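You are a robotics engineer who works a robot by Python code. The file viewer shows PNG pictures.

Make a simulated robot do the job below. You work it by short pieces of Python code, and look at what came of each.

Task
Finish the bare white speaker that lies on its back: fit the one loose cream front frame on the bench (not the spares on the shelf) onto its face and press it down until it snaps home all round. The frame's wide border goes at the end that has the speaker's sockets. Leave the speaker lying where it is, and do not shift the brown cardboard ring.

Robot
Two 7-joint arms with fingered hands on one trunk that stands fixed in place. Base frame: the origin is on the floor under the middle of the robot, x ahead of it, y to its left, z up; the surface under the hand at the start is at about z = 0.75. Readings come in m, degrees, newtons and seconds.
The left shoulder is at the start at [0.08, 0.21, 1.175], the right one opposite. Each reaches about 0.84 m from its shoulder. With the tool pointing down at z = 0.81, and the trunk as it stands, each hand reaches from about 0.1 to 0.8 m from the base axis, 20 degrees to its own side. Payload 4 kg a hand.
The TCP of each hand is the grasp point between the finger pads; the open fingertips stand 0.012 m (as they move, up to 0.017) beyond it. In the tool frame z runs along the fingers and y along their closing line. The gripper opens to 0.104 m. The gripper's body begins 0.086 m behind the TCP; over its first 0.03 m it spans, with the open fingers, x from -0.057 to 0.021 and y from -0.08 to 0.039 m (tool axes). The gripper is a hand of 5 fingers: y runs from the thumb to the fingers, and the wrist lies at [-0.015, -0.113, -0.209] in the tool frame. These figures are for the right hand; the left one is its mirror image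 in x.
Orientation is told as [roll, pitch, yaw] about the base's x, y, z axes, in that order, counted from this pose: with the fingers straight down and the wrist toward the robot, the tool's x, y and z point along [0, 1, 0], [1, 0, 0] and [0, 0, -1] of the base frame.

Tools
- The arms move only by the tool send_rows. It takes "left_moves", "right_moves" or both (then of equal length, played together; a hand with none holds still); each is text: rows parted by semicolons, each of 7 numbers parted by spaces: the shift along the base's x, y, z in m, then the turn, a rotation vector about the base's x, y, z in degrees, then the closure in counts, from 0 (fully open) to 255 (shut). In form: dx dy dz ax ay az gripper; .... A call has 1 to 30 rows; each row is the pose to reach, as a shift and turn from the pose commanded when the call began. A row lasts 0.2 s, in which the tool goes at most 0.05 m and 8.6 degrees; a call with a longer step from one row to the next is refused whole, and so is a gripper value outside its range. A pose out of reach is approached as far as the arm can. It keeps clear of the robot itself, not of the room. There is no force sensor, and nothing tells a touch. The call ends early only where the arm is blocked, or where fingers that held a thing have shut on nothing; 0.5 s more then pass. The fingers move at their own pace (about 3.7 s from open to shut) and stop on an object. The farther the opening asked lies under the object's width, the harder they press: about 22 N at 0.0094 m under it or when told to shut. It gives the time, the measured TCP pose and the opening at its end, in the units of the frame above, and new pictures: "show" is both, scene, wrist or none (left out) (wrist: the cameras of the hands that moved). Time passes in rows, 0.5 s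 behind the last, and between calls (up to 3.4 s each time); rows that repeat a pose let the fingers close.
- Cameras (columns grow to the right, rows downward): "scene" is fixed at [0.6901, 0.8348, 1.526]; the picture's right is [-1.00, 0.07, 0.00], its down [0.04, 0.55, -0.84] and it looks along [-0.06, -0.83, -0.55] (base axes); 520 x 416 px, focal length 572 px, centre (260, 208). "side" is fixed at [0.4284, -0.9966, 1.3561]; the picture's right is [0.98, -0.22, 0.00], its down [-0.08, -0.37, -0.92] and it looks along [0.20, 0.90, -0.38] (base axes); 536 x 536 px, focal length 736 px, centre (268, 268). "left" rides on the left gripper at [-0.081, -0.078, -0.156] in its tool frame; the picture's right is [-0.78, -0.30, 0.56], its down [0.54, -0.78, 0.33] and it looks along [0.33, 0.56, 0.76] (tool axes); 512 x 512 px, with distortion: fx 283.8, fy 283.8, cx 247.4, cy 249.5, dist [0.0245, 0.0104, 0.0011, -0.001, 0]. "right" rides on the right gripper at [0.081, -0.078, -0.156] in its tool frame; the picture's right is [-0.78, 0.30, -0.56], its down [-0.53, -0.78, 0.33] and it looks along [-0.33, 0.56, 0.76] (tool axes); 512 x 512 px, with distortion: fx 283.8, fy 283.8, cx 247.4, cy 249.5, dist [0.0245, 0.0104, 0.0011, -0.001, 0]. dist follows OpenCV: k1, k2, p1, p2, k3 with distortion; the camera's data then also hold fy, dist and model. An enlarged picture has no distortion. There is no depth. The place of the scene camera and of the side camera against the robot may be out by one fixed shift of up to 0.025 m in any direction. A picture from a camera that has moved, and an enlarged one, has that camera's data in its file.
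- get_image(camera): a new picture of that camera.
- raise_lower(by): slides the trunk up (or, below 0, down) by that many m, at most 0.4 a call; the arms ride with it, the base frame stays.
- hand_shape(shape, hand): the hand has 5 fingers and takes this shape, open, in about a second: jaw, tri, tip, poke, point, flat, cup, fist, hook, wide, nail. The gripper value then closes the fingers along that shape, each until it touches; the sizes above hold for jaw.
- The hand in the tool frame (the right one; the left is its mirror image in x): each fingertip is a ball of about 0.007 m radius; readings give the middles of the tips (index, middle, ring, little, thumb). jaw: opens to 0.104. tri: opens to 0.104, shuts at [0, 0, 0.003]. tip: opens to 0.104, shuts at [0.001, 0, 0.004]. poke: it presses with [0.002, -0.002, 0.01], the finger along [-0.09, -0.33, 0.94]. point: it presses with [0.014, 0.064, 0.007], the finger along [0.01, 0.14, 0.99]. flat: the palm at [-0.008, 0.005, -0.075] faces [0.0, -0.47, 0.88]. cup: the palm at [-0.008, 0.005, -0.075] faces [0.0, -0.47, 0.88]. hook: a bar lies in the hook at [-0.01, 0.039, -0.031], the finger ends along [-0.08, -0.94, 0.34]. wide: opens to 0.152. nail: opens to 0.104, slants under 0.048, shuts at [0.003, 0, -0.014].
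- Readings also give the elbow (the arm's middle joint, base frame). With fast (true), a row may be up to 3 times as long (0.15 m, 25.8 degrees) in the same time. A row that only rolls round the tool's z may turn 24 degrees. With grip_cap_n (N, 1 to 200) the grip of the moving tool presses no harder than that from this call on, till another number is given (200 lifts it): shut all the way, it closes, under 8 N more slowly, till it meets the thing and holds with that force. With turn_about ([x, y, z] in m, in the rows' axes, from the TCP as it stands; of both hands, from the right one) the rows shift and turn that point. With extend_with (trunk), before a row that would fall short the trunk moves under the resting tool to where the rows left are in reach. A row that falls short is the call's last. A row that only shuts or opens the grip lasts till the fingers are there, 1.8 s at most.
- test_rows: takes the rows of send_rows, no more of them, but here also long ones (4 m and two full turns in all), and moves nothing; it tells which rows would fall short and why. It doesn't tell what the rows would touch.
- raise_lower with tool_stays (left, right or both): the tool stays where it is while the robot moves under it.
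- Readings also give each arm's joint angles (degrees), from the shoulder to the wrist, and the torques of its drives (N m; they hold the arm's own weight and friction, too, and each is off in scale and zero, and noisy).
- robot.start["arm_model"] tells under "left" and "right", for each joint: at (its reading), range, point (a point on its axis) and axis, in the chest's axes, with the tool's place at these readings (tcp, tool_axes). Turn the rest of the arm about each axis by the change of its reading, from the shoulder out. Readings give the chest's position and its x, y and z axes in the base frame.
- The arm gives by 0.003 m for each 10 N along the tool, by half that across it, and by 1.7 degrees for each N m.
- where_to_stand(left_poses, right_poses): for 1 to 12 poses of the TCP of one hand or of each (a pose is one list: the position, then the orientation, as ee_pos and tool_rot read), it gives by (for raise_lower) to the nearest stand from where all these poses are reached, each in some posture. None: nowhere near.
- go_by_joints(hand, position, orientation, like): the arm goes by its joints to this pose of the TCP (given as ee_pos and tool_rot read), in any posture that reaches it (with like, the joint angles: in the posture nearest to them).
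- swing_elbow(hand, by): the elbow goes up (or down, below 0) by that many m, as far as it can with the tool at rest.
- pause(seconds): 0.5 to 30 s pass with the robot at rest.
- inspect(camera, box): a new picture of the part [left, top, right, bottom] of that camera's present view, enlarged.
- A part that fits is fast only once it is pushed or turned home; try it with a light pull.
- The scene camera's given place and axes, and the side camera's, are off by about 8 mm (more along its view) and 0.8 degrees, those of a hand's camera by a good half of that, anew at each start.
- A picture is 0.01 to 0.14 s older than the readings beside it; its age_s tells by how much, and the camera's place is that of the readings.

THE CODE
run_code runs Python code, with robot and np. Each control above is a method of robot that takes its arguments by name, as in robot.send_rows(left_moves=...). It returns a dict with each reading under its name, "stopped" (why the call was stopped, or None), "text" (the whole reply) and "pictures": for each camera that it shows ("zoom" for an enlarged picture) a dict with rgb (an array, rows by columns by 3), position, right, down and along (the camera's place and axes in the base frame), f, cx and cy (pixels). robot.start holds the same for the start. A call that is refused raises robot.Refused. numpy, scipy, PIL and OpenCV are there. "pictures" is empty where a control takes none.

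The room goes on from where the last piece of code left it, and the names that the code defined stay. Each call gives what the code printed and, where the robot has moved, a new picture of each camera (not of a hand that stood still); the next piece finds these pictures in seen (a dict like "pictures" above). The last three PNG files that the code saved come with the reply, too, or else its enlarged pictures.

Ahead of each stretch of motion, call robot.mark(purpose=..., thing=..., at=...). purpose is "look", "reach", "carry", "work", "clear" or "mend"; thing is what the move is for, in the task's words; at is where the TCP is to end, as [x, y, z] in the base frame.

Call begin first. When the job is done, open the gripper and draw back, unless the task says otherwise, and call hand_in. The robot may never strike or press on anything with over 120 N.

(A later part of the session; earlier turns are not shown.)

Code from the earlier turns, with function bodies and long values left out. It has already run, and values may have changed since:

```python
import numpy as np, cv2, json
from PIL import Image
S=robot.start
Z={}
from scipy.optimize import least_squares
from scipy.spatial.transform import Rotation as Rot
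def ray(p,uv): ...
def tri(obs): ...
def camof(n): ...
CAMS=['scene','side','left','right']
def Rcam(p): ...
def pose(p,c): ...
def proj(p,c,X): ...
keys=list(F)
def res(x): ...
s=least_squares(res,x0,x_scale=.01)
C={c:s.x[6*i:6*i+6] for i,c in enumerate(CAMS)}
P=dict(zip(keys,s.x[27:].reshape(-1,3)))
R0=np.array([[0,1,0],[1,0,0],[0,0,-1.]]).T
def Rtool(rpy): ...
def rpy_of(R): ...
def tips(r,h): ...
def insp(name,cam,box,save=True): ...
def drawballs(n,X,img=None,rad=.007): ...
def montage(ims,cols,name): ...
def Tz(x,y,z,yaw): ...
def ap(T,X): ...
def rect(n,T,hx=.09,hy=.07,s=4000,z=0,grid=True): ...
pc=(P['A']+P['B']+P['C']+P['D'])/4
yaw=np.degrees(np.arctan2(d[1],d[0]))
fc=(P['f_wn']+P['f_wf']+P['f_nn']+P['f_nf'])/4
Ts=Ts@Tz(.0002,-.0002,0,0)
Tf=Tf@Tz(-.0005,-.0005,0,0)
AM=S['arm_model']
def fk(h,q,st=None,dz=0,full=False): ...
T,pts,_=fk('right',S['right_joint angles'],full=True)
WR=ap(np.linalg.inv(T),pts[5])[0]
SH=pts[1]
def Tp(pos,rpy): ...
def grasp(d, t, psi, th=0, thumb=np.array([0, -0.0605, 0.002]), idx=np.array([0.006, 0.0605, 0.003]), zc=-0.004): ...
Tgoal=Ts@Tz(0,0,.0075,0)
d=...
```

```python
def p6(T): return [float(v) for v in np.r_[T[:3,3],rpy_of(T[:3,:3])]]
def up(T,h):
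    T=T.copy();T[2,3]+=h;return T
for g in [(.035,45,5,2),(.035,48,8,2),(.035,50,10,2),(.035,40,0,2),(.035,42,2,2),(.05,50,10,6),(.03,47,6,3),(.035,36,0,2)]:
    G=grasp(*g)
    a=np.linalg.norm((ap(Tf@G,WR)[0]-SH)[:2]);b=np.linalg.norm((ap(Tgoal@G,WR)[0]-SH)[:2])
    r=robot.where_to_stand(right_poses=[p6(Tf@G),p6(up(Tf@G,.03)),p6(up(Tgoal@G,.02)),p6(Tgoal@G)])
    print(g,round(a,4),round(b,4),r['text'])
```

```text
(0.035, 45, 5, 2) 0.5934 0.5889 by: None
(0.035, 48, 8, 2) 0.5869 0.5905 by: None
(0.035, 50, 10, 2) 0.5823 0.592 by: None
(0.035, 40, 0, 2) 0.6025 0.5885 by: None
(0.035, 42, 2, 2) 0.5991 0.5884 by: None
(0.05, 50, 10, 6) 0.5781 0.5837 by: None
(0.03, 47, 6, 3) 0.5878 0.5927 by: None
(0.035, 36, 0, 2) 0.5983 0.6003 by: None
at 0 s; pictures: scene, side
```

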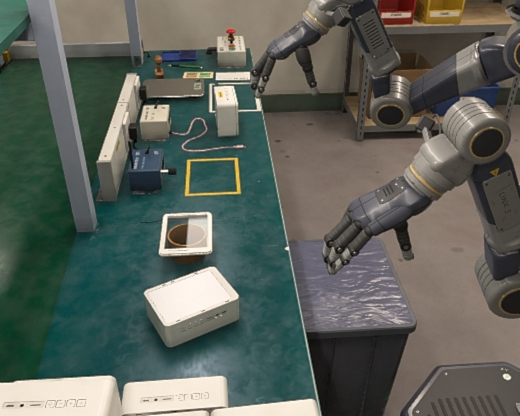

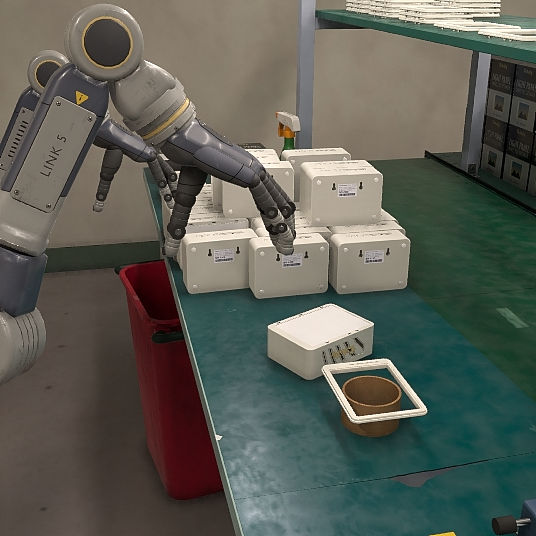

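```python
def row(T0,T,g):
    d=T[:3,3]-T0[:3,3];r=np.degrees(Rot.from_matrix(T[:3,:3]@T0[:3,:3].T).as_rotvec())
    return ' '.join('%.5f'%v for v in d)+' '+' '.join('%.3f'%v for v in r)+' %d'%g
CUR={h:Tp(S[h+'_ee_pos'],[0,0,0]) for h in('left','right')}
G=grasp(.035,48,8,2)
for T in (Tf@G,Tgoal@G):
    print(np.array(p6(T)))
    for back in (0,.01,.02,.03,.05):
        T2=T.copy();T2[0,3]-=back
        print(back,robot.where_to_stand(right_poses=[p6(T2)])['text'])
# same poses, raised as if the trunk were lowered by .19
rows=[row(CUR['right'],up(T,.19),0) for T in (up(Tf@G,.04),Tf@G,up(Tf@G,.03),up(Tgoal@G,.02),Tgoal@G)]
print(robot.test_rows(right_moves=';'.join(rows))['text'])
```

```text
[  0.7675  -0.1307   0.8059 -48.      -2.       8.1   ]
0 by: None
0.01 by: None
0.02 by: -0.2
0.03 by: -0.2
0.05 by: -0.2
[  0.7212   0.0172   0.8138 -48.      -2.     124.4955]
0 by: None
0.01 by: None
0.02 by: None
0.03 by: -0.2
0.05 by: -0.2
every row is in reach
right fingertips at the last pose, as now bent (base frame): [[0.686, 0.065, 1.0], [0.695, 0.072, 1.012], [0.703, 0.076, 1.027], [0.701, 0.072, 1.051], [0.755, -0.03, 1.001]]
at 0 s; pictures: scene, side
```

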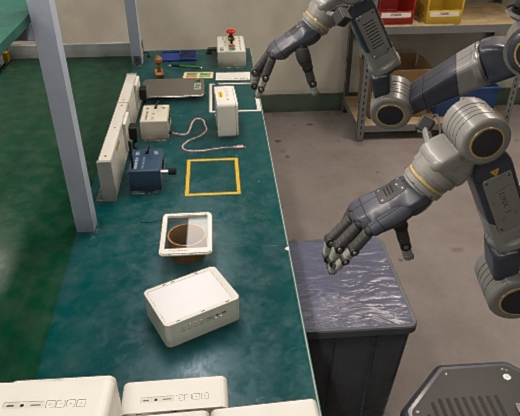

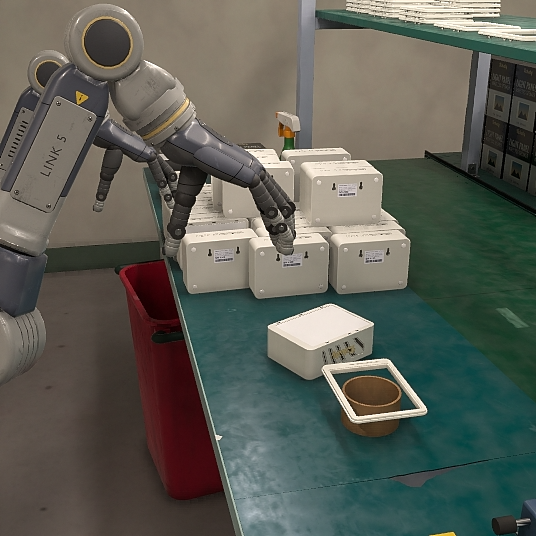

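```python
for nm,idx in(('pick',1),('place',4)):
  for ex in (.004,.008,.012,.016,.02,.03):
    L=[up(Tf@G,.04),Tf@G,up(Tf@G,.03),up(Tgoal@G,.02),Tgoal@G][:idx+1]
    T2=L[-1].copy();T2[0,3]+=ex
    t=robot.test_rows(right_moves=';'.join(row(CUR['right'],up(T,.19),0) for T in L+[T2]))['text']
    print(nm,ex,round(np.linalg.norm(ap(up(T2,.19),WR)[0]-SH),4),t.split('\nright fingertips')[0][:300])
```

```text
pick 0.004 0.5916 every row is in reach
pick 0.008 0.5953 every row is in reach
pick 0.012 0.5991 every row is in reach
pick 0.016 0.6028 every row is in reach
pick 0.02 0.6066 right hand would fall short: row 3 (row 3: joint 4 at its end (1 is at the shoulder); short by 0.007 m and 0.0 degrees; no clear posture reaches the last pose from here; it does with the tool turned by [1.0, -10.0, 11.0] degrees about the base axes; with extend_with the robot looks for a place from 
pick 0.03 0.616 right hand would fall short: row 3 (row 3: joint 4 at its end (1 is at the shoulder); short by 0.017 m and 0.0 degrees; no clear posture reaches the last pose from here; it does with the tool turned by [22.0, -11.0, 16.0] degrees about the base axes; with extend_with the robot looks for a place from
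place 0.004 0.595 every row is in reach
place 0.008 0.5989 every row is in reach
place 0.012 0.6029 every row is in reach
place 0.016 0.6069 right hand would fall short: row 6 (row 6: joint 4 at its end (1 is at the shoulder); short by 0.007 m and 0.0 degrees; no clear posture reaches the last pose from here; it does with the tool turned by [0.0, -13.0, -8.0] degrees about the base axes; with extend_with the robot looks for a place from 
place 0.02 0.6109 right hand would fall short: row 6 (row 6: joint 4 at its end (1 is at the shoulder); short by 0.011 m and 0.0 degrees; no clear posture reaches the last pose from here; it does with the tool turned by [0.0, -13.0, -8.0] degrees about the base axes; with extend_with the robot looks for a place from 
place 0.03 0.6209 right hand would fall short: row 6 (row 6: joint 4 at its end (1 is at the shoulder); short by 0.021 m and 0.0 degrees; no clear posture reaches the last pose from here; it does with the tool turned by [-17.0, -11.0, -22.0] degrees about the base axes; with extend_with the robot looks for a place fr
at 0 s; pictures: scene, side
```

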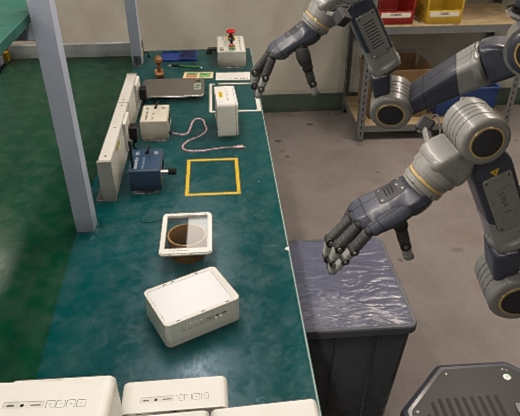

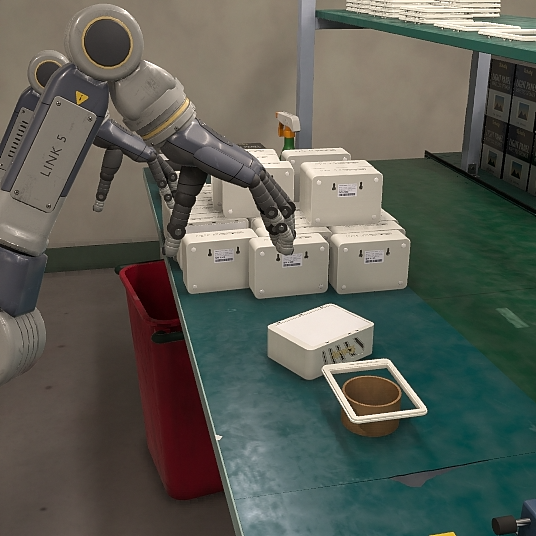

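```python
def onplane(p,c,uv,z):
    o,R=pose(p,c);d=R@np.array([(uv[0]-p['cx'])/p['f'],(uv[1]-p['cy'])/p['f'],1]);return o+d*(z-o[2])/d[2]
print('edge',onplane(S['pictures']['scene'],C['scene'],(288,248),.75),onplane(S['pictures']['scene'],C['scene'],(314,385),.75))
G=grasp(.03,48,7,2)
robot.mark(purpose='reach',thing='loose cream front frame',at=[float(v) for v in (Tf@G)[:3,3]])
r=robot.raise_lower(by=-0.19);print(r['text'])
r=robot.hand_shape(shape='wide',hand='right');print(r['text'])
```

```text
edge [ 0.5487 -0.168   0.75  ] [0.5485 0.2073 0.75  ]
time_s: 2.9
left_ee_pos: [0.4752, 0.1737, 0.7978]
left_tool_rot: [0.0, 0.1, 0.0]
left_finger_gap: 0.1036
left_shape: jaw
left_fingertips: [[-0.0063, 0.0581, 0.0036], [0.0119, 0.0587, 0.0047], [0.0278, 0.0602, 0.0006], [0.0428, 0.0569, -0.0192], [0.0003, -0.06, 0.0016]]
left_joint angles: [-12.8, 36.4, 9.9, 116.8, -8.3, -115.4, -3.4]
left_joint torques: [0.27, 7.92, 0.06, 2.21, 0.18, 0.99, 0.12]
left_elbow: [0.2373, 0.1709, 0.7305]
right_ee_pos: [0.5513, -0.2712, 0.8823]
right_tool_rot: [0.1, 0.1, 0.0]
right_finger_gap: 0.1038
right_shape: jaw
right_fingertips: [[0.0061, 0.0582, 0.0034], [-0.0112, 0.0597, 0.0044], [-0.0275, 0.0595, -0.0002], [-0.0434, 0.0571, -0.0185], [0.0001, -0.0585, 0.0016]]
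right_joint angles: [27.1, 61.4, -19.8, 94.5, 26.4, -113.0, 8.1]
right_joint torques: [1.05, 9.68, 1.74, 2.68, -0.14, 1.02, 0.05]
right_elbow: [0.303, -0.3313, 0.8279]
trunk travel left (down, up): [-0.36, 0.48]
chest position: [0.0025, -0.0002, 0.9853]
chest axes: [[1.0, 0.0, -0.0025], [0.0, 1.0, 0.0005], [0.0025, -0.0005, 1.0]]
time_s: 3.8
left_ee_pos: [0.4754, 0.1737, 0.7973]
left_tool_rot: [0.0, 0.2, 0.0]
left_finger_gap: 0.1036
left_shape: jaw
left_fingertips: [[-0.0063, 0.0581, 0.0036], [0.0119, 0.0587, 0.0047], [0.0278, 0.0602, 0.0006], [0.0428, 0.0569, -0.0192], [0.0003, -0.06, 0.0016]]
left_joint angles: [-12.7, 36.3, 9.9, 116.8, -8.3, -115.3, -3.3]
left_joint torques: [0.26, 8.2, -0.15, 2.37, 0.1, 0.91, 0.09]
left_elbow: [0.2373, 0.1709, 0.7305]
right_ee_pos: [0.5508, -0.2704, 0.8811]
right_tool_rot: [0.1, 0.1, 0.0]
right_finger_gap: 0.1503
right_shape: wide
right_fingertips: [[0.0057, 0.082, -0.0133], [-0.0114, 0.0814, -0.0124], [-0.0283, 0.0788, -0.0131], [-0.0439, 0.0731, -0.0317], [0.0019, -0.0832, -0.0146]]
right_joint angles: [27.0, 61.4, -19.9, 94.5, 26.4, -113.0, 8.1]
right_joint torques: [0.63, 10.38, 2.01, 2.65, -0.11, 0.93, 0.12]
right_elbow: [0.3035, -0.3322, 0.8236]
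trunk travel left (down, up): [-0.36, 0.48]
chest position: [0.0027, -0.0002, 0.9852]
chest axes: [[1.0, 0.0, -0.0027], [0.0, 1.0, 0.0005], [0.0027, -0.0005, 1.0]]
at 4 s; pictures: scene, right, left, side
```

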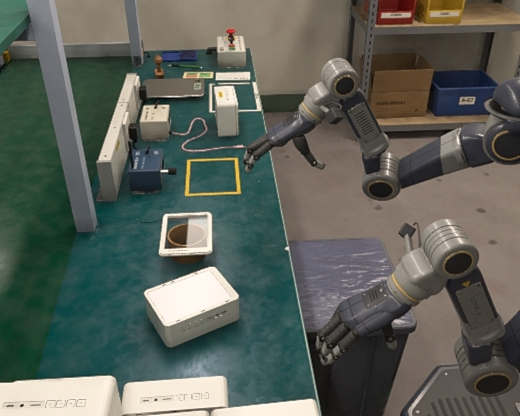

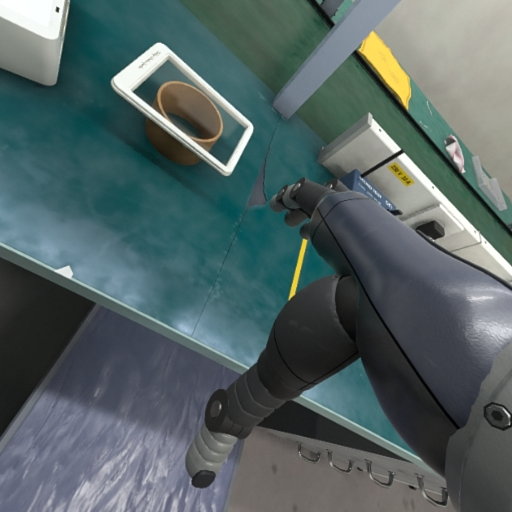

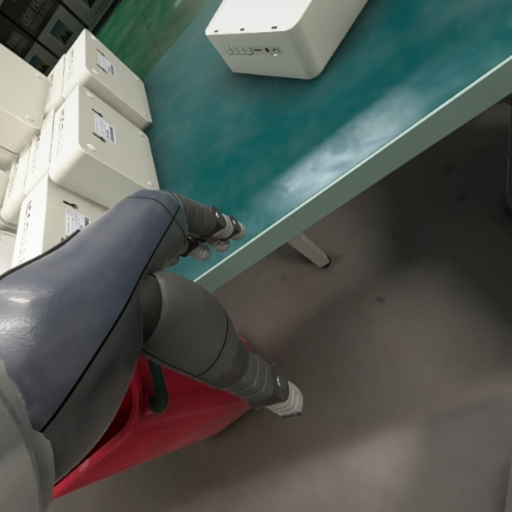

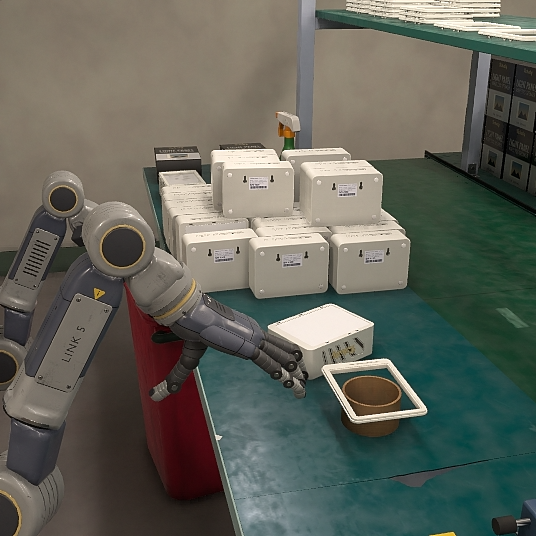

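```python
insp('r_fr2','right',[105,30,260,185],0);insp('r_sp2','right',[0,0,95,95],0);insp('l_sp2','left',[200,0,370,170],0)
from scipy.spatial.transform import Slerp
ST=r;LOG=[r]
CUR={'right':Tp([0.5508,-0.2705,0.8808],[0,0,0]),'left':Tp([0.4751,0.1738,0.797],[0,0,0])}
GR={'right':0,'left':0}
def interp(A,B,s):
    T=np.eye(4);T[:3,3]=A[:3,3]*(1-s)+B[:3,3]*s
    T[:3,:3]=Rot.from_rotvec(Rot.from_matrix(B[:3,:3]@A[:3,:3].T).as_rotvec()*s).as_matrix()@A[:3,:3];return T
def ease(n): 
    s=np.arange(1,n+1)/n;return .25*s+.75*(3*s**2-2*s**3)
def send(h,Ts_,gs=None,test=False,quiet=False,**kw):
    global ST
    if gs is None: gs=[GR[h]]*len(Ts_)
    txt=';'.join(row(CUR[h],T,int(round(g))) for T,g in zip(Ts_,gs))
    if test: return robot.test_rows(**{h+'_moves':txt})['text']
    r=robot.send_rows(**{h+'_moves':txt},**kw)
    CUR[h]=Ts_[-1].copy();GR[h]=int(round(gs[-1]));ST=r;LOG.append(r)
    if r['stopped']: print('STOPPED',r['stopped'],r['text'])
    elif not quiet: print('\n'.join(l for l in r['text'].split('\n') if not l.startswith('left' if h=='right' else 'right')))
    if not quiet: print('cmd',np.array(p6(CUR[h])))
    return r
pre=up(Tf@G,.028)
n=12;path=[interp(CUR['right'],pre,s) for s in ease(n)];gs=np.minimum(np.linspace(0,70,n+1)[1:],54)
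t=send('right',path,gs,test=True);print(t)
if t.startswith('every row'):
    send('right',path,gs);print(ap(np.linalg.inv(Tf),tips(ST,'right')))
```

```text
every row is in reach
right fingertips at the last pose, as now bent (base frame): [[0.846, -0.111, 0.842], [0.846, -0.124, 0.854], [0.845, -0.134, 0.867], [0.838, -0.132, 0.891], [0.682, -0.134, 0.84]]
time_s: 6.8
right_ee_pos: [0.769, -0.1355, 0.8349]
right_tool_rot: [-47.9, -2.2, 7.0]
right_finger_gap: 0.1189
right_shape: wide
right_fingertips: [[0.0057, 0.0669, -0.002], [-0.0106, 0.0672, -0.0004], [-0.0269, 0.0675, -0.0036], [-0.0431, 0.0636, -0.0233], [-0.0002, -0.0662, -0.0026]]
right_joint angles: [-13.6, 84.0, -49.7, 18.0, -5.0, -70.9, 11.3]
right_joint torques: [1.11, 14.54, 0.9, 4.09, -0.72, 0.35, 0.13]
right_elbow: [0.3736, -0.1528, 0.9429]
right joints allow a turn about the tool's z of: [20.0, -20.0]
trunk travel left (down, up): [-0.36, 0.48]
chest position: [0.0029, 0.0005, 0.9851]
chest axes: [[1.0, 0.0, -0.0032], [0.0, 1.0, -0.0003], [0.0032, 0.0003, 1.0]]
cmd [  0.7675  -0.1357   0.8339 -48.      -2.       7.1   ]
[[ 0.0433 -0.0672  0.0286]
 [ 0.0313 -0.0685  0.0396]
 [ 0.0228 -0.0693  0.0539]
 [ 0.0259 -0.064   0.0789]
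 [ 0.0239  0.0646  0.0283]]
at 7 s; pictures: scene, right, side, 060_zoom.png, 061_zoom.png, 062_zoom.png
```

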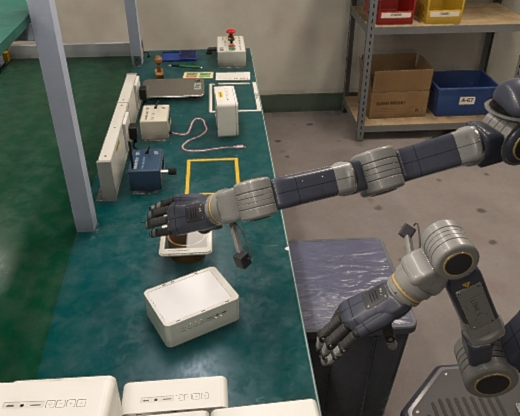

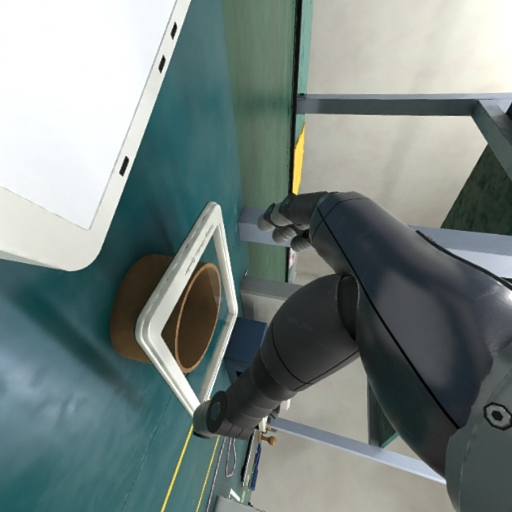

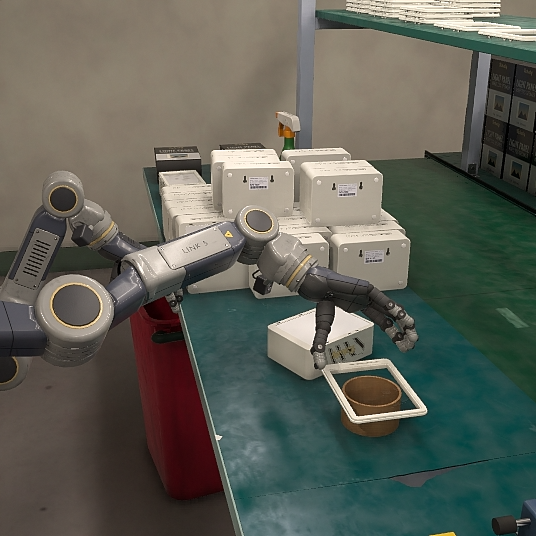

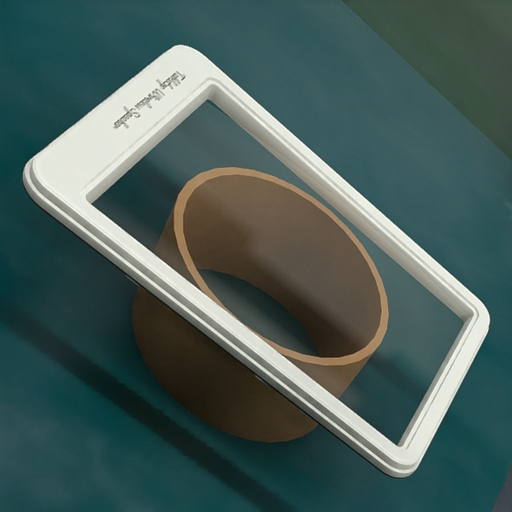

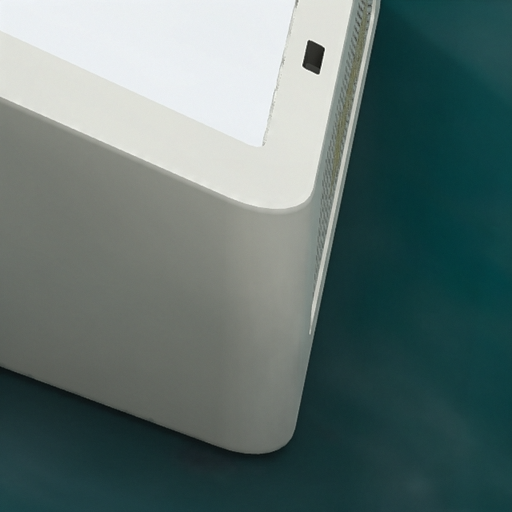

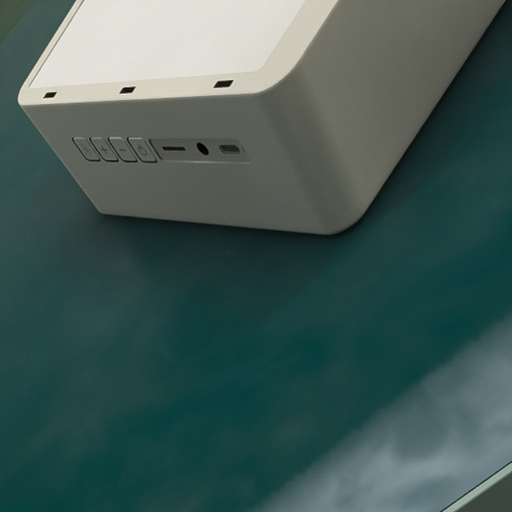

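```python
def rr(u0,u1,hv,r,z,n=8):
    pts=[]
    for (cu,cv,a0) in [(u1-r,hv-r,0),(u0+r,hv-r,90),(u0+r,-hv+r,180),(u1-r,-hv+r,270)]:
        for a in np.radians(np.linspace(a0,a0+90,n)): pts.append([cu+r*np.cos(a),cv+r*np.sin(a),z])
    return np.array(pts)
SL=[(-.033,.05),(-.015,.05),(.033,.05),(-.048,-.05),(0,-.05),(.048,-.05)]
def spk_curves(): return [rr(-.0735,.0735,.0535,.009,0),rr(-.0675,.060,.0457,.0003,0)]+[rr(u-.0035,u+.0035,.00125,.0001,0,2)+[0,v,0] for u,v in SL]
def frm_curves(): return [rr(-.072,.072,.052,.008,0),rr(-.0735,.0735,.0535,.009,-.0075),rr(-.064,.056,.0445,.001,0)]
def draw(n,items,img=None,sc=1):
    p=Z[n];c=C[camof(n)];img=(p['rgb'].copy() if sc==1 else cv2.resize(p['rgb'],None,fx=sc,fy=sc,interpolation=cv2.INTER_CUBIC)) if img is None else img
    o,R=pose(p,c)
    for T,cs,col in items:
        for cv_ in cs:
            Q=np.vstack([np.linspace(a,b,6,endpoint=False) for a,b in zip(cv_,np.roll(cv_,-1,0))]+[cv_[:1]])
            X=ap(T,Q);ok=((X-o)@R)[:,2]>.02
            uv=(proj(p,c,X)+.5)*sc-.5
            for i in range(len(X)-1):
                if ok[i] and ok[i+1] and np.abs(uv[i:i+2]).max()<2e4: cv2.line(img,tuple(np.round(uv[i]*16).astype(int).tolist()),tuple(np.round(uv[i+1]*16).astype(int).tolist()),col,1,cv2.LINE_AA,4)
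    return img
insp('r_fr3','right',[75,190,325,440],0);insp('r_sp3','right',[0,0,280,280],0);insp('sd_3','side',[295,300,435,440],0);insp('sc_3','scene',[140,180,265,280],0)
ST3=ST
it=[(Ts,spk_curves(),(255,0,0)),(Tf,frm_curves(),(255,0,255))]
montage([drawballs(n,tips(ST,'right'),draw(n,it)) for n in ['r_fr3','r_sp3','sd_3','sc_3']]+[draw(n,it) for n in ['r_fr2','l_sp2']],3,'m1.png')
```

```text
at 7 s; pictures: m1.png
```

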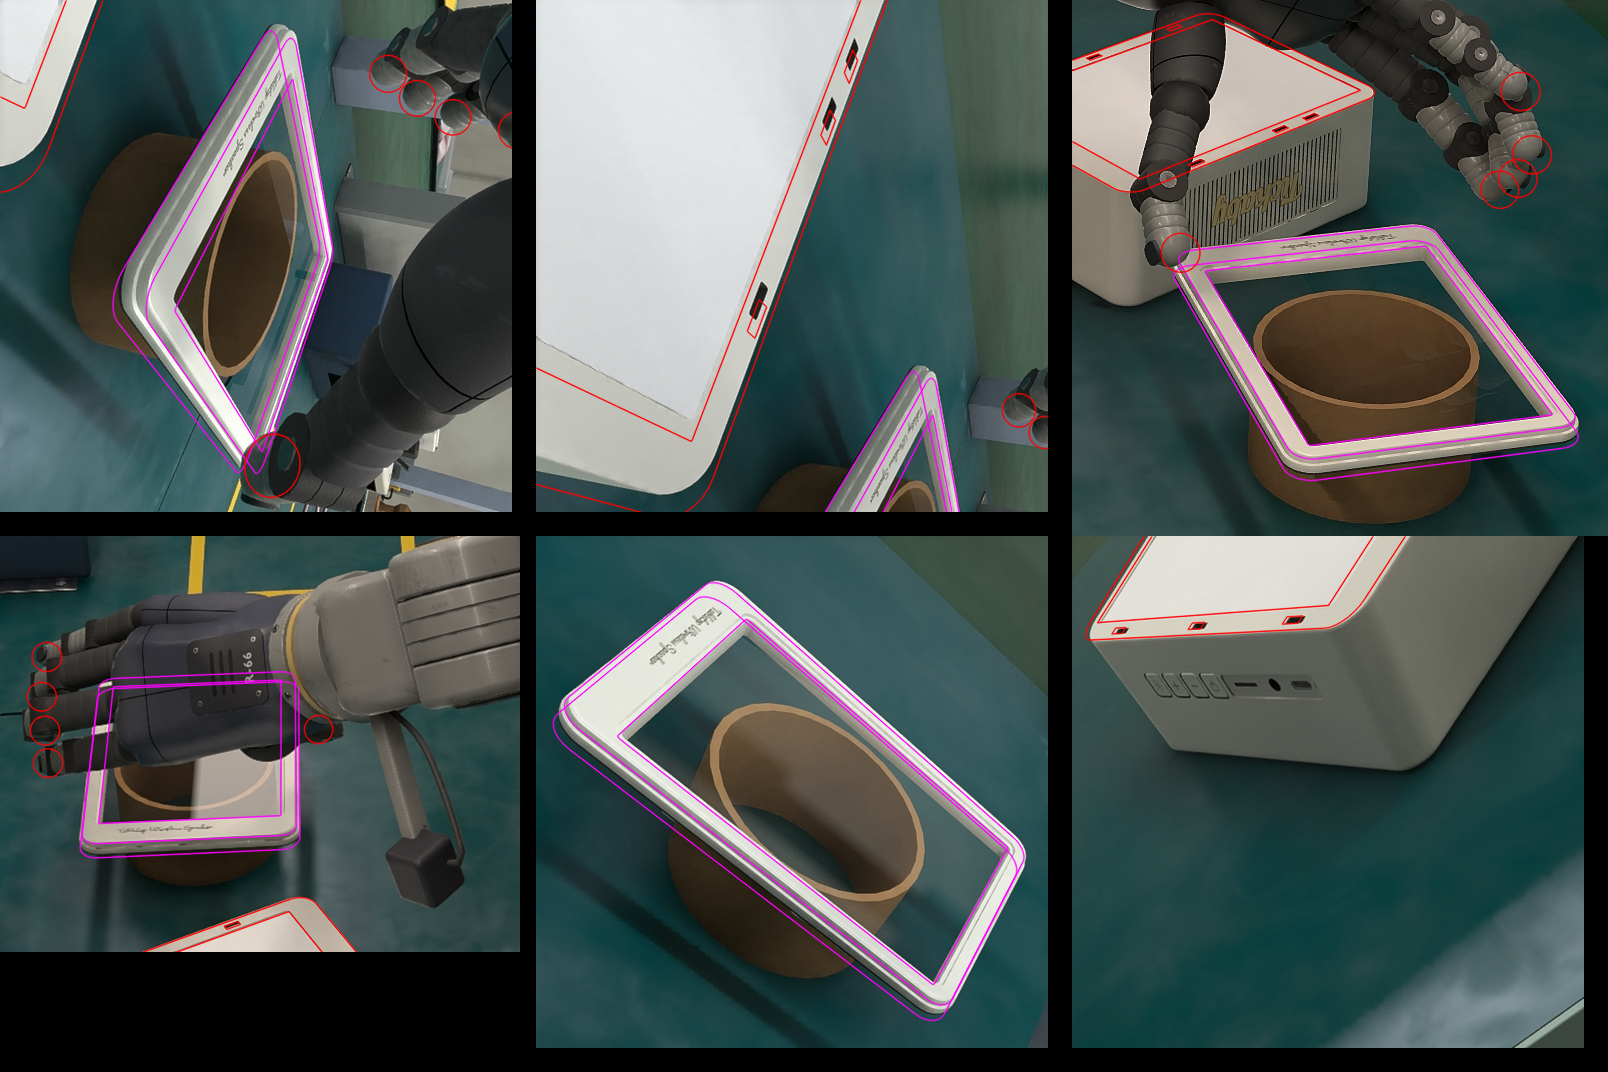

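```python
from scipy.ndimage import map_coordinates, gaussian_filter
D=dict(fu=.0735,fv=.0535,h=.006,hs=.003,a=.0013,w0=.0625,w1=.0545,wv=.0432,b=.0015,hr=.001,hb=.0065,su=.0735,sv=.0535,sh=.056,slv=.05,slu=0.)
DK=list(D)
SIDES=[np.array(v,float) for v in([1,0,0],[-1,0,0],[0,1,0],[0,-1,0])]
def verts(kind,si,D):
    if kind=='fo':
        L=D['fu'] if si<2 else D['fv'];return [(L,-D['h']),(L,-D['hs']),(L-D['a'],0)]
    if kind=='fi':
        L=[D['w1'],D['w0'],D['wv'],D['wv']][si];return [(L,-D['hb']),(L,-D['hr']),(L+D['b'],0)]
    L=D['su'] if si<2 else D['sv']
    return [(L,0)] if kind=='st' else [(L,-D['sh'])]
def span(kind,si):
    if kind=='fi': return (-.039,.039) if si<2 else (-.056,.048)
    return (-.043,.043) if si<2 else (-.063,.063)
def pj(p,oR,X):
    Y=(np.atleast_2d(X)-oR[0])@oR[1];return Y[:,:2]/Y[:,2:]*p['f']+[p['cx']-.5,p['cy']-.5],Y[:,2]
def line3(si,v,s):
    tdir=np.array([0,1.,0]) if si<2 else np.array([1.,0,0])
    return SIDES[si]*v[0]+[0,0,v[1]]+np.asarray(s)[:,None]*tdir
def gray(n):
    p=Z[n]
    if 'g' not in p: p['g']=gaussian_filter(p['rgb'].astype(float).mean(2),.7)
    return p['g']
def measure(n,oR,T,kinds,win=.0015,thr=6,N=24,skip=()):
    p=Z[n];g=gray(n);out=[];H,W=g.shape;oc=ap(np.linalg.inv(T),oR[0])[0]
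    for kind in kinds:
        for si in range(4):
            if (kind,si) in skip: continue
            vs=verts(kind,si,D);sg=-1 if kind=='fi' else 1;co=oc@SIDES[si]
            if kind=='sb' and co<vs[0][0]+.03: continue
            vi=int(np.argmax([sg*np.arctan2(v[0]-co,oc[2]-v[1]) for v in vs]));v=vs[vi]
            s=np.linspace(*span(kind,si),N)
            uv,dep=pj(p,oR,ap(T,line3(si,v,s)));uv1,_=pj(p,oR,ap(T,line3(si,v,s+.0005)));uv2,_=pj(p,oR,ap(T,line3(si,(v[0]+sg*.0005,v[1]),s)))
            pts=[]
            for a,a1,a2,de in zip(uv,uv1,uv2,dep):
                if de<.02: continue
                t=a1-a;t/=np.linalg.norm(t);nn=np.array([-t[1],t[0]]);nn*=np.sign(nn@(a2-a))
                w=max(2.,win*p['f']/de);k=np.arange(-w,w+.01,.25)
                Q=a+k[:,None,None]*nn+np.arange(-2,3)[None,:,None]*t
                if Q.min()<1 or Q[...,0].max()>W-2 or Q[...,1].max()>H-2: continue
                pr=map_coordinates(g,[Q[...,1],Q[...,0]],order=1).mean(1);gr=-np.gradient(gaussian_filter(pr,2,mode='nearest'),.25);j=np.argmax(gr)
                if gr[j]<thr or j<2 or j>len(k)-3: continue
                pts.append(a+k[j]*nn)
            if len(pts)>=4: out.append((kind,si,vi,np.array(pts)))
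    return out
def eres(n,oR,T,ms,D,split=False):
    p=Z[n];r=[]
    for kind,si,vi,pts in ms:
        if kind=='slot':
            uv,_=pj(p,oR,ap(T,[SL[si][0]+D['slu'],np.sign(SL[si][1])*D['slv'],0]));r.append(2*(uv[0]-pts));continue
        Y=(ap(T,line3(si,verts(kind,si,D)[vi],[-.04,.04]))-oR[0])@oR[1];l=np.cross(Y[0],Y[1]);l/=np.linalg.norm(l[:2])
        r.append((pts-[p['cx']-.5,p['cy']-.5])@l[:2]+l[2]*p['f'])
    return r if split else (np.concatenate(r) if r else np.zeros(0))
def mslots(n,oR,T,which=range(6)):
    p=Z[n];g=gray(n);out=[]
    for i in which:
        u,v=np.meshgrid(np.arange(-.0065,.0066,.0001),np.arange(-.0027,.0028,.0001))
        L=np.stack([u.ravel()+SL[i][0],v.ravel()+SL[i][1],0*u.ravel()],1);uv,de=pj(p,oR,ap(T,L))
        if de.min()<.02 or uv.min()<0 or uv[:,0].max()>g.shape[1]-1 or uv[:,1].max()>g.shape[0]-1: continue
        val=map_coordinates(g,[uv[:,1],uv[:,0]],order=1);hi=np.percentile(val,70);lo=np.percentile(val,8)
        if hi-lo<50: continue
        from scipy.ndimage import label
        lab,_=label((val<(hi+lo)/2).reshape(u.shape));k=lab[u.shape[0]//2,u.shape[1]//2]
        m=(lab==k).ravel()
        if k==0 or not 1000<m.sum()<2600: continue
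        out.append(('slot',i,0,pj(p,oR,ap(T,L[m].mean(0)))[0][0]))
    return out
def dT(x):
    T=np.eye(4);T[:3,:3]=Rot.from_rotvec(x[3:6]).as_matrix();T[:3,3]=x[:3];return T
# stations of the hand cameras: each has its own small pose error (applied about the TCP)
STN={'r1':(S,'right'),'l1':(S,'left'),'r2':(LOG[0],'right'),'l2':(LOG[0],'left'),'r3':(ST3,'right')}
IM={'sc_sp':(None,'s'),'sc_fr':(None,'f'),'sd_sp':(None,'s'),'sd_fr':(None,'f'),'l_sp':('l1','s'),'l_fr':('l1','f'),'r_sp':('r1','s'),'r_fr':('r1','f'),'r_fr2':('r2','f'),'r_sp2':('r2','s'),'l_sp2':('l2','s'),'r_fr3':('r3','f'),'r_sp3':('r3','s')}
E={k:np.zeros(6) for k in STN};E['r3'][:3]=[-.003,0,0]
def cpose(n,C,E):
    o,R=pose(Z[n],C[camof(n)]);k=IM[n][0] if n in IM else None
    if k:
        c=np.array(STN[k][0][STN[k][1]+'_ee_pos']);Q=Rot.from_rotvec(E[k][3:]).as_matrix();o=c+Q@(o-c)+E[k][:3];R=Q@R
    return o,R
D0=dict(D)
def unpack(x):
    C_={c:x[6*i:6*i+6] for i,c in enumerate(CAMS)};i=27
    E_={k:x[i+6*j:i+6*j+6] for j,k in enumerate(STN)};i+=6*len(STN)
    Ts_=Tz(*x[i:i+3],np.degrees(x[i+3]));Tf_=Tz(*x[i+4:i+7],np.degrees(x[i+7]));i+=8
    return C_,x[24:27],E_,Ts_,Tf_,dict(zip(DK,x[i:]))
def t4(T): return np.r_[T[:3,3],np.arctan2(T[1,0],T[0,0])]
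x=np.concatenate([C[c] for c in CAMS]+[s.x[24:27]]+[E[k] for k in STN]+[t4(Ts),t4(Tf),[D[k] for k in DK]])
def gres(x):
    C_,sh,E_,Ts_,Tf_,D_=unpack(x);r=[]
    for n in IM:
        e=eres(n,cpose(n,C_,E_),Ts_ if IM[n][1]=='s' else Tf_,MS[n],D_)/1.0
        r.append(np.sign(e)*np.sqrt(np.log1p(e*e)))
    for c in CAMS:
        if c in('scene','side'): r+=[(C_[c][:3]-Rcam(S['pictures'][c]).T@sh)/np.array([.005,.005,.009]),C_[c][3:]/np.radians(.5)]
        else: r+=[C_[c][:3]/.003,C_[c][3:]/np.radians(.3)]
    r.append(sh/.01)
    for k in STN: r+=[E_[k][:3]/.0007,E_[k][3:]/np.radians(.12)]
    r.append(np.array([(D_[k]-D0[k])/.002 for k in DK]))
    return np.concatenate(r)
for win in(.003,.002,.001,.001):
    MS={}
    for n in IM:
        oR=cpose(n,C,E)
        MS[n]=measure(n,oR,Ts,['st','sb'],win,thr=4)+mslots(n,oR,Ts) if IM[n][1]=='s' else measure(n,oR,Tf,['fo','fi'],win)
    so=least_squares(gres,x,x_scale=.001,max_nfev=25);x=so.x;C,sh,E,Ts,Tf,D=unpack(x);print(so.cost)
for c in CAMS: print(c,C[c][:3]*1e3,np.degrees(C[c][3:]))
for k in E: print(k,E[k][:3]*1e3,np.degrees(E[k][3:]))
print({k:round(v*1e3,2) for k,v in D.items()});print(t4(Ts),t4(Tf))
for n in IM: print(n,[(m[0],m[1],len(e),round(float(np.median(e)),1)) for m,e in zip(MS[n],eres(n,cpose(n,C,E),Ts if IM[n][1]=='s' else Tf,MS[n],D,True))])
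```

```text
232.86203789428293
267.2396747467355
61.91261167606274
57.94469741957767
scene [4.9086 7.4351 7.4068] [-0.0485 -0.001   0.1171]
side [ 3.3001 13.1252 -0.8419] [ 0.3383  0.2055 -0.1712]
left [-2.334   1.1088  1.6164] [ 0.0235 -0.0417  0.2485]
right [1.439  2.1557 0.7697] [0.331  0.3304 0.0961]
r1 [ 0.5876 -0.2185  0.0448] [ 0.0438 -0.1036 -0.0122]
l1 [0.0015 0.2165 0.1139] [-0.0254  0.0669 -0.0665]
r2 [-0.191   0.2322 -0.0702] [-0.0123 -0.006   0.0024]
l2 [ 0.0385 -0.0565 -0.1302] [ 0.0394 -0.0576  0.0316]
r3 [-0.4293 -0.1556  0.0926] [-0.0418  0.0284 -0.0125]
{'fu': np.float64(73.56), 'fv': np.float64(53.66), 'h': np.float64(5.95), 'hs': np.float64(1.7), 'a': np.float64(1.25), 'w0': np.float64(64.41), 'w1': np.float64(55.67), 'wv': np.float64(44.24), 'b': np.float64(1.9), 'hr': np.float64(1.34), 'hb': np.float64(6.74), 'su': np.float64(73.95), 'sv': np.float64(53.95), 'sh': np.float64(52.58), 'slv': np.float64(50.28), 'slu': np.float64(-0.1)}
[ 0.7545  0.0327  0.8056 -2.6795] [ 0.7696 -0.1665  0.8057  1.5704]
sc_sp [('st', 0, 24, -0.2), ('st', 1, 24, 0.0), ('st', 2, 24, -0.0), ('st', 3, 24, 0.2), ('sb', 1, 24, -0.0), ('sb', 3, 24, -0.2), ('slot', 0, 2, -0.1), ('slot', 1, 2, 0.0), ('slot', 2, 2, 0.2), ('slot', 3, 2, 0.1), ('slot', 4, 2, 0.2), ('slot', 5, 2, 0.4)]
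sc_fr [('fo', 0, 24, 0.2), ('fo', 1, 24, 0.2), ('fo', 2, 24, 0.1), ('fo', 3, 24, 0.2), ('fi', 0, 24, -0.2), ('fi', 1, 18, -0.2), ('fi', 2, 24, -0.9), ('fi', 3, 24, -0.1)]
sd_sp [('st', 0, 24, -0.1), ('st', 1, 24, -0.0), ('st', 2, 24, -0.3), ('st', 3, 24, -0.1), ('sb', 0, 24, 0.0), ('sb', 2, 17, -0.2), ('slot', 0, 2, 0.3), ('slot', 1, 2, 0.4), ('slot', 2, 2, 0.4), ('slot', 3, 2, 0.5), ('slot', 4, 2, 0.5), ('slot', 5, 2, 0.3)]
sd_fr [('fo', 0, 24, -0.0), ('fo', 1, 24, -0.0), ('fo', 2, 24, 0.2), ('fo', 3, 24, 0.0), ('fi', 0, 24, 0.1), ('fi', 1, 24, -0.1), ('fi', 2, 24, -0.2), ('fi', 3, 24, -0.1)]
l_sp [('st', 0, 24, 0.1), ('st', 1, 24, -0.1), ('st', 2, 24, -0.1), ('st', 3, 24, 0.1), ('sb', 0, 24, 0.1), ('sb', 3, 24, -0.0), ('slot', 0, 2, 0.2), ('slot', 1, 2, 0.2), ('slot', 2, 2, 0.1), ('slot', 3, 2, 0.3), ('slot', 4, 2, 0.2), ('slot', 5, 2, 0.1)]
l_fr [('fo', 0, 24, 0.1), ('fo', 2, 15, -0.1), ('fo', 3, 8, 0.1), ('fi', 0, 24, 0.1), ('fi', 2, 15, 0.3), ('fi', 3, 9, -0.2)]
r_sp [('st', 0, 11, -0.1), ('st', 1, 18, 0.1), ('st', 2, 24, -0.0), ('sb', 0, 12, -0.1), ('slot', 0, 2, 0.3), ('slot', 1, 2, 0.2), ('slot', 2, 2, -0.1)]
r_fr [('fo', 0, 24, 0.4), ('fo', 1, 24, -0.3), ('fo', 2, 24, 0.0), ('fo', 3, 24, 0.3), ('fi', 0, 24, -0.1), ('fi', 1, 24, 0.1), ('fi', 2, 24, -0.1), ('fi', 3, 24, -0.3)]
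r_fr2 [('fo', 0, 24, -0.5), ('fo', 1, 24, 0.2), ('fo', 2, 24, -0.0), ('fo', 3, 24, -0.0), ('fi', 0, 23, 0.0), ('fi', 1, 23, -0.0), ('fi', 2, 24, 0.2), ('fi', 3, 24, 0.0)]
r_sp2 [('st', 0, 8, 0.1), ('st', 2, 9, 0.4), ('sb', 0, 9, -0.1), ('slot', 2, 2, 0.4)]
l_sp2 [('st', 0, 5, -0.1), ('st', 1, 10, 0.1), ('st', 3, 24, 0.2), ('sb', 0, 21, 0.2), ('sb', 3, 24, -0.1), ('slot', 3, 2, 0.5), ('slot', 4, 2, 0.6), ('slot', 5, 2, 0.7)]
r_fr3 [('fo', 0, 24, -0.0), ('fo', 1, 22, -0.0), ('fo', 2, 24, 0.1), ('fo', 3, 24, -0.1), ('fi', 0, 24, -0.0), ('fi', 1, 21, 0.0), ('fi', 2, 24, -0.1), ('fi', 3, 24, -0.0)]
r_sp3 [('st', 0, 5, 0.6), ('st', 2, 22, 0.2), ('slot', 0, 2, -0.6), ('slot', 1, 2, -0.6), ('slot', 2, 2, -1.0)]
at 7 s; pictures: none, as the robot has not moved
```

```python
def draw(n,items,img=None,sc=1,oR=None):
    p=Z[n];img=(p['rgb'].copy() if sc==1 else cv2.resize(p['rgb'],None,fx=sc,fy=sc,interpolation=cv2.INTER_CUBIC)) if img is None else img
    oR=oR or cpose(n,C,E)
    for T,cs,col in items:
        for cv_ in cs:
            Q=np.vstack([np.linspace(a,b,6,endpoint=False) for a,b in zip(cv_,np.roll(cv_,-1,0))]+[cv_[:1]])
            uv,de=pj(p,oR,ap(T,Q));ok=de>.02;uv=(uv+.5)*sc-.5
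            for i in range(len(Q)-1):
                if ok[i] and ok[i+1] and np.abs(uv[i:i+2]).max()<2e4: cv2.line(img,tuple(np.round(uv[i]*16).astype(int).tolist()),tuple(np.round(uv[i+1]*16).astype(int).tolist()),col,1,cv2.LINE_AA,4)
    return img
def balls(n,X,rad=.007):
    o=cpose(n,C,E)[0];cs=[]
    for x_ in X:
        d=x_-o;d/=np.linalg.norm(d);a=np.cross(d,[0,0,1.]);a/=np.linalg.norm(a);b=np.cross(d,a);t=np.linspace(0,2*np.pi,24,endpoint=False)[:,None]
        cs.append(x_+rad*(np.cos(t)*a+np.sin(t)*b))
    return (np.eye(4),cs,(255,0,0))
insp('r_t3a','right',[245,190,320,265],0);insp('r_t3b','right',[175,375,255,455],0);insp('sd_t3a','side',[300,335,340,375],0);insp('sd_t3b','side',[383,315,423,355],0);insp('sc_t3a','scene',[140,200,190,240],0);insp('sc_t3b','scene',[195,205,245,245],0)
montage([draw(n,[balls(n,tips(ST,'right'))]) for n in ['r_t3a','sd_t3b','sc_t3a','r_t3b','sd_t3a','sc_t3b']],3,'m1.png')
montage([draw(n,[balls(n,np.vstack([tips(S,'left'),tips(S,'right')]))]) for n in ['sc_tl','sc_tr','r_t','sd_tr','sd_tl','l_t']],3,'m2.png')
```

```text
at 7 s; pictures: m1.png, m2.png
```

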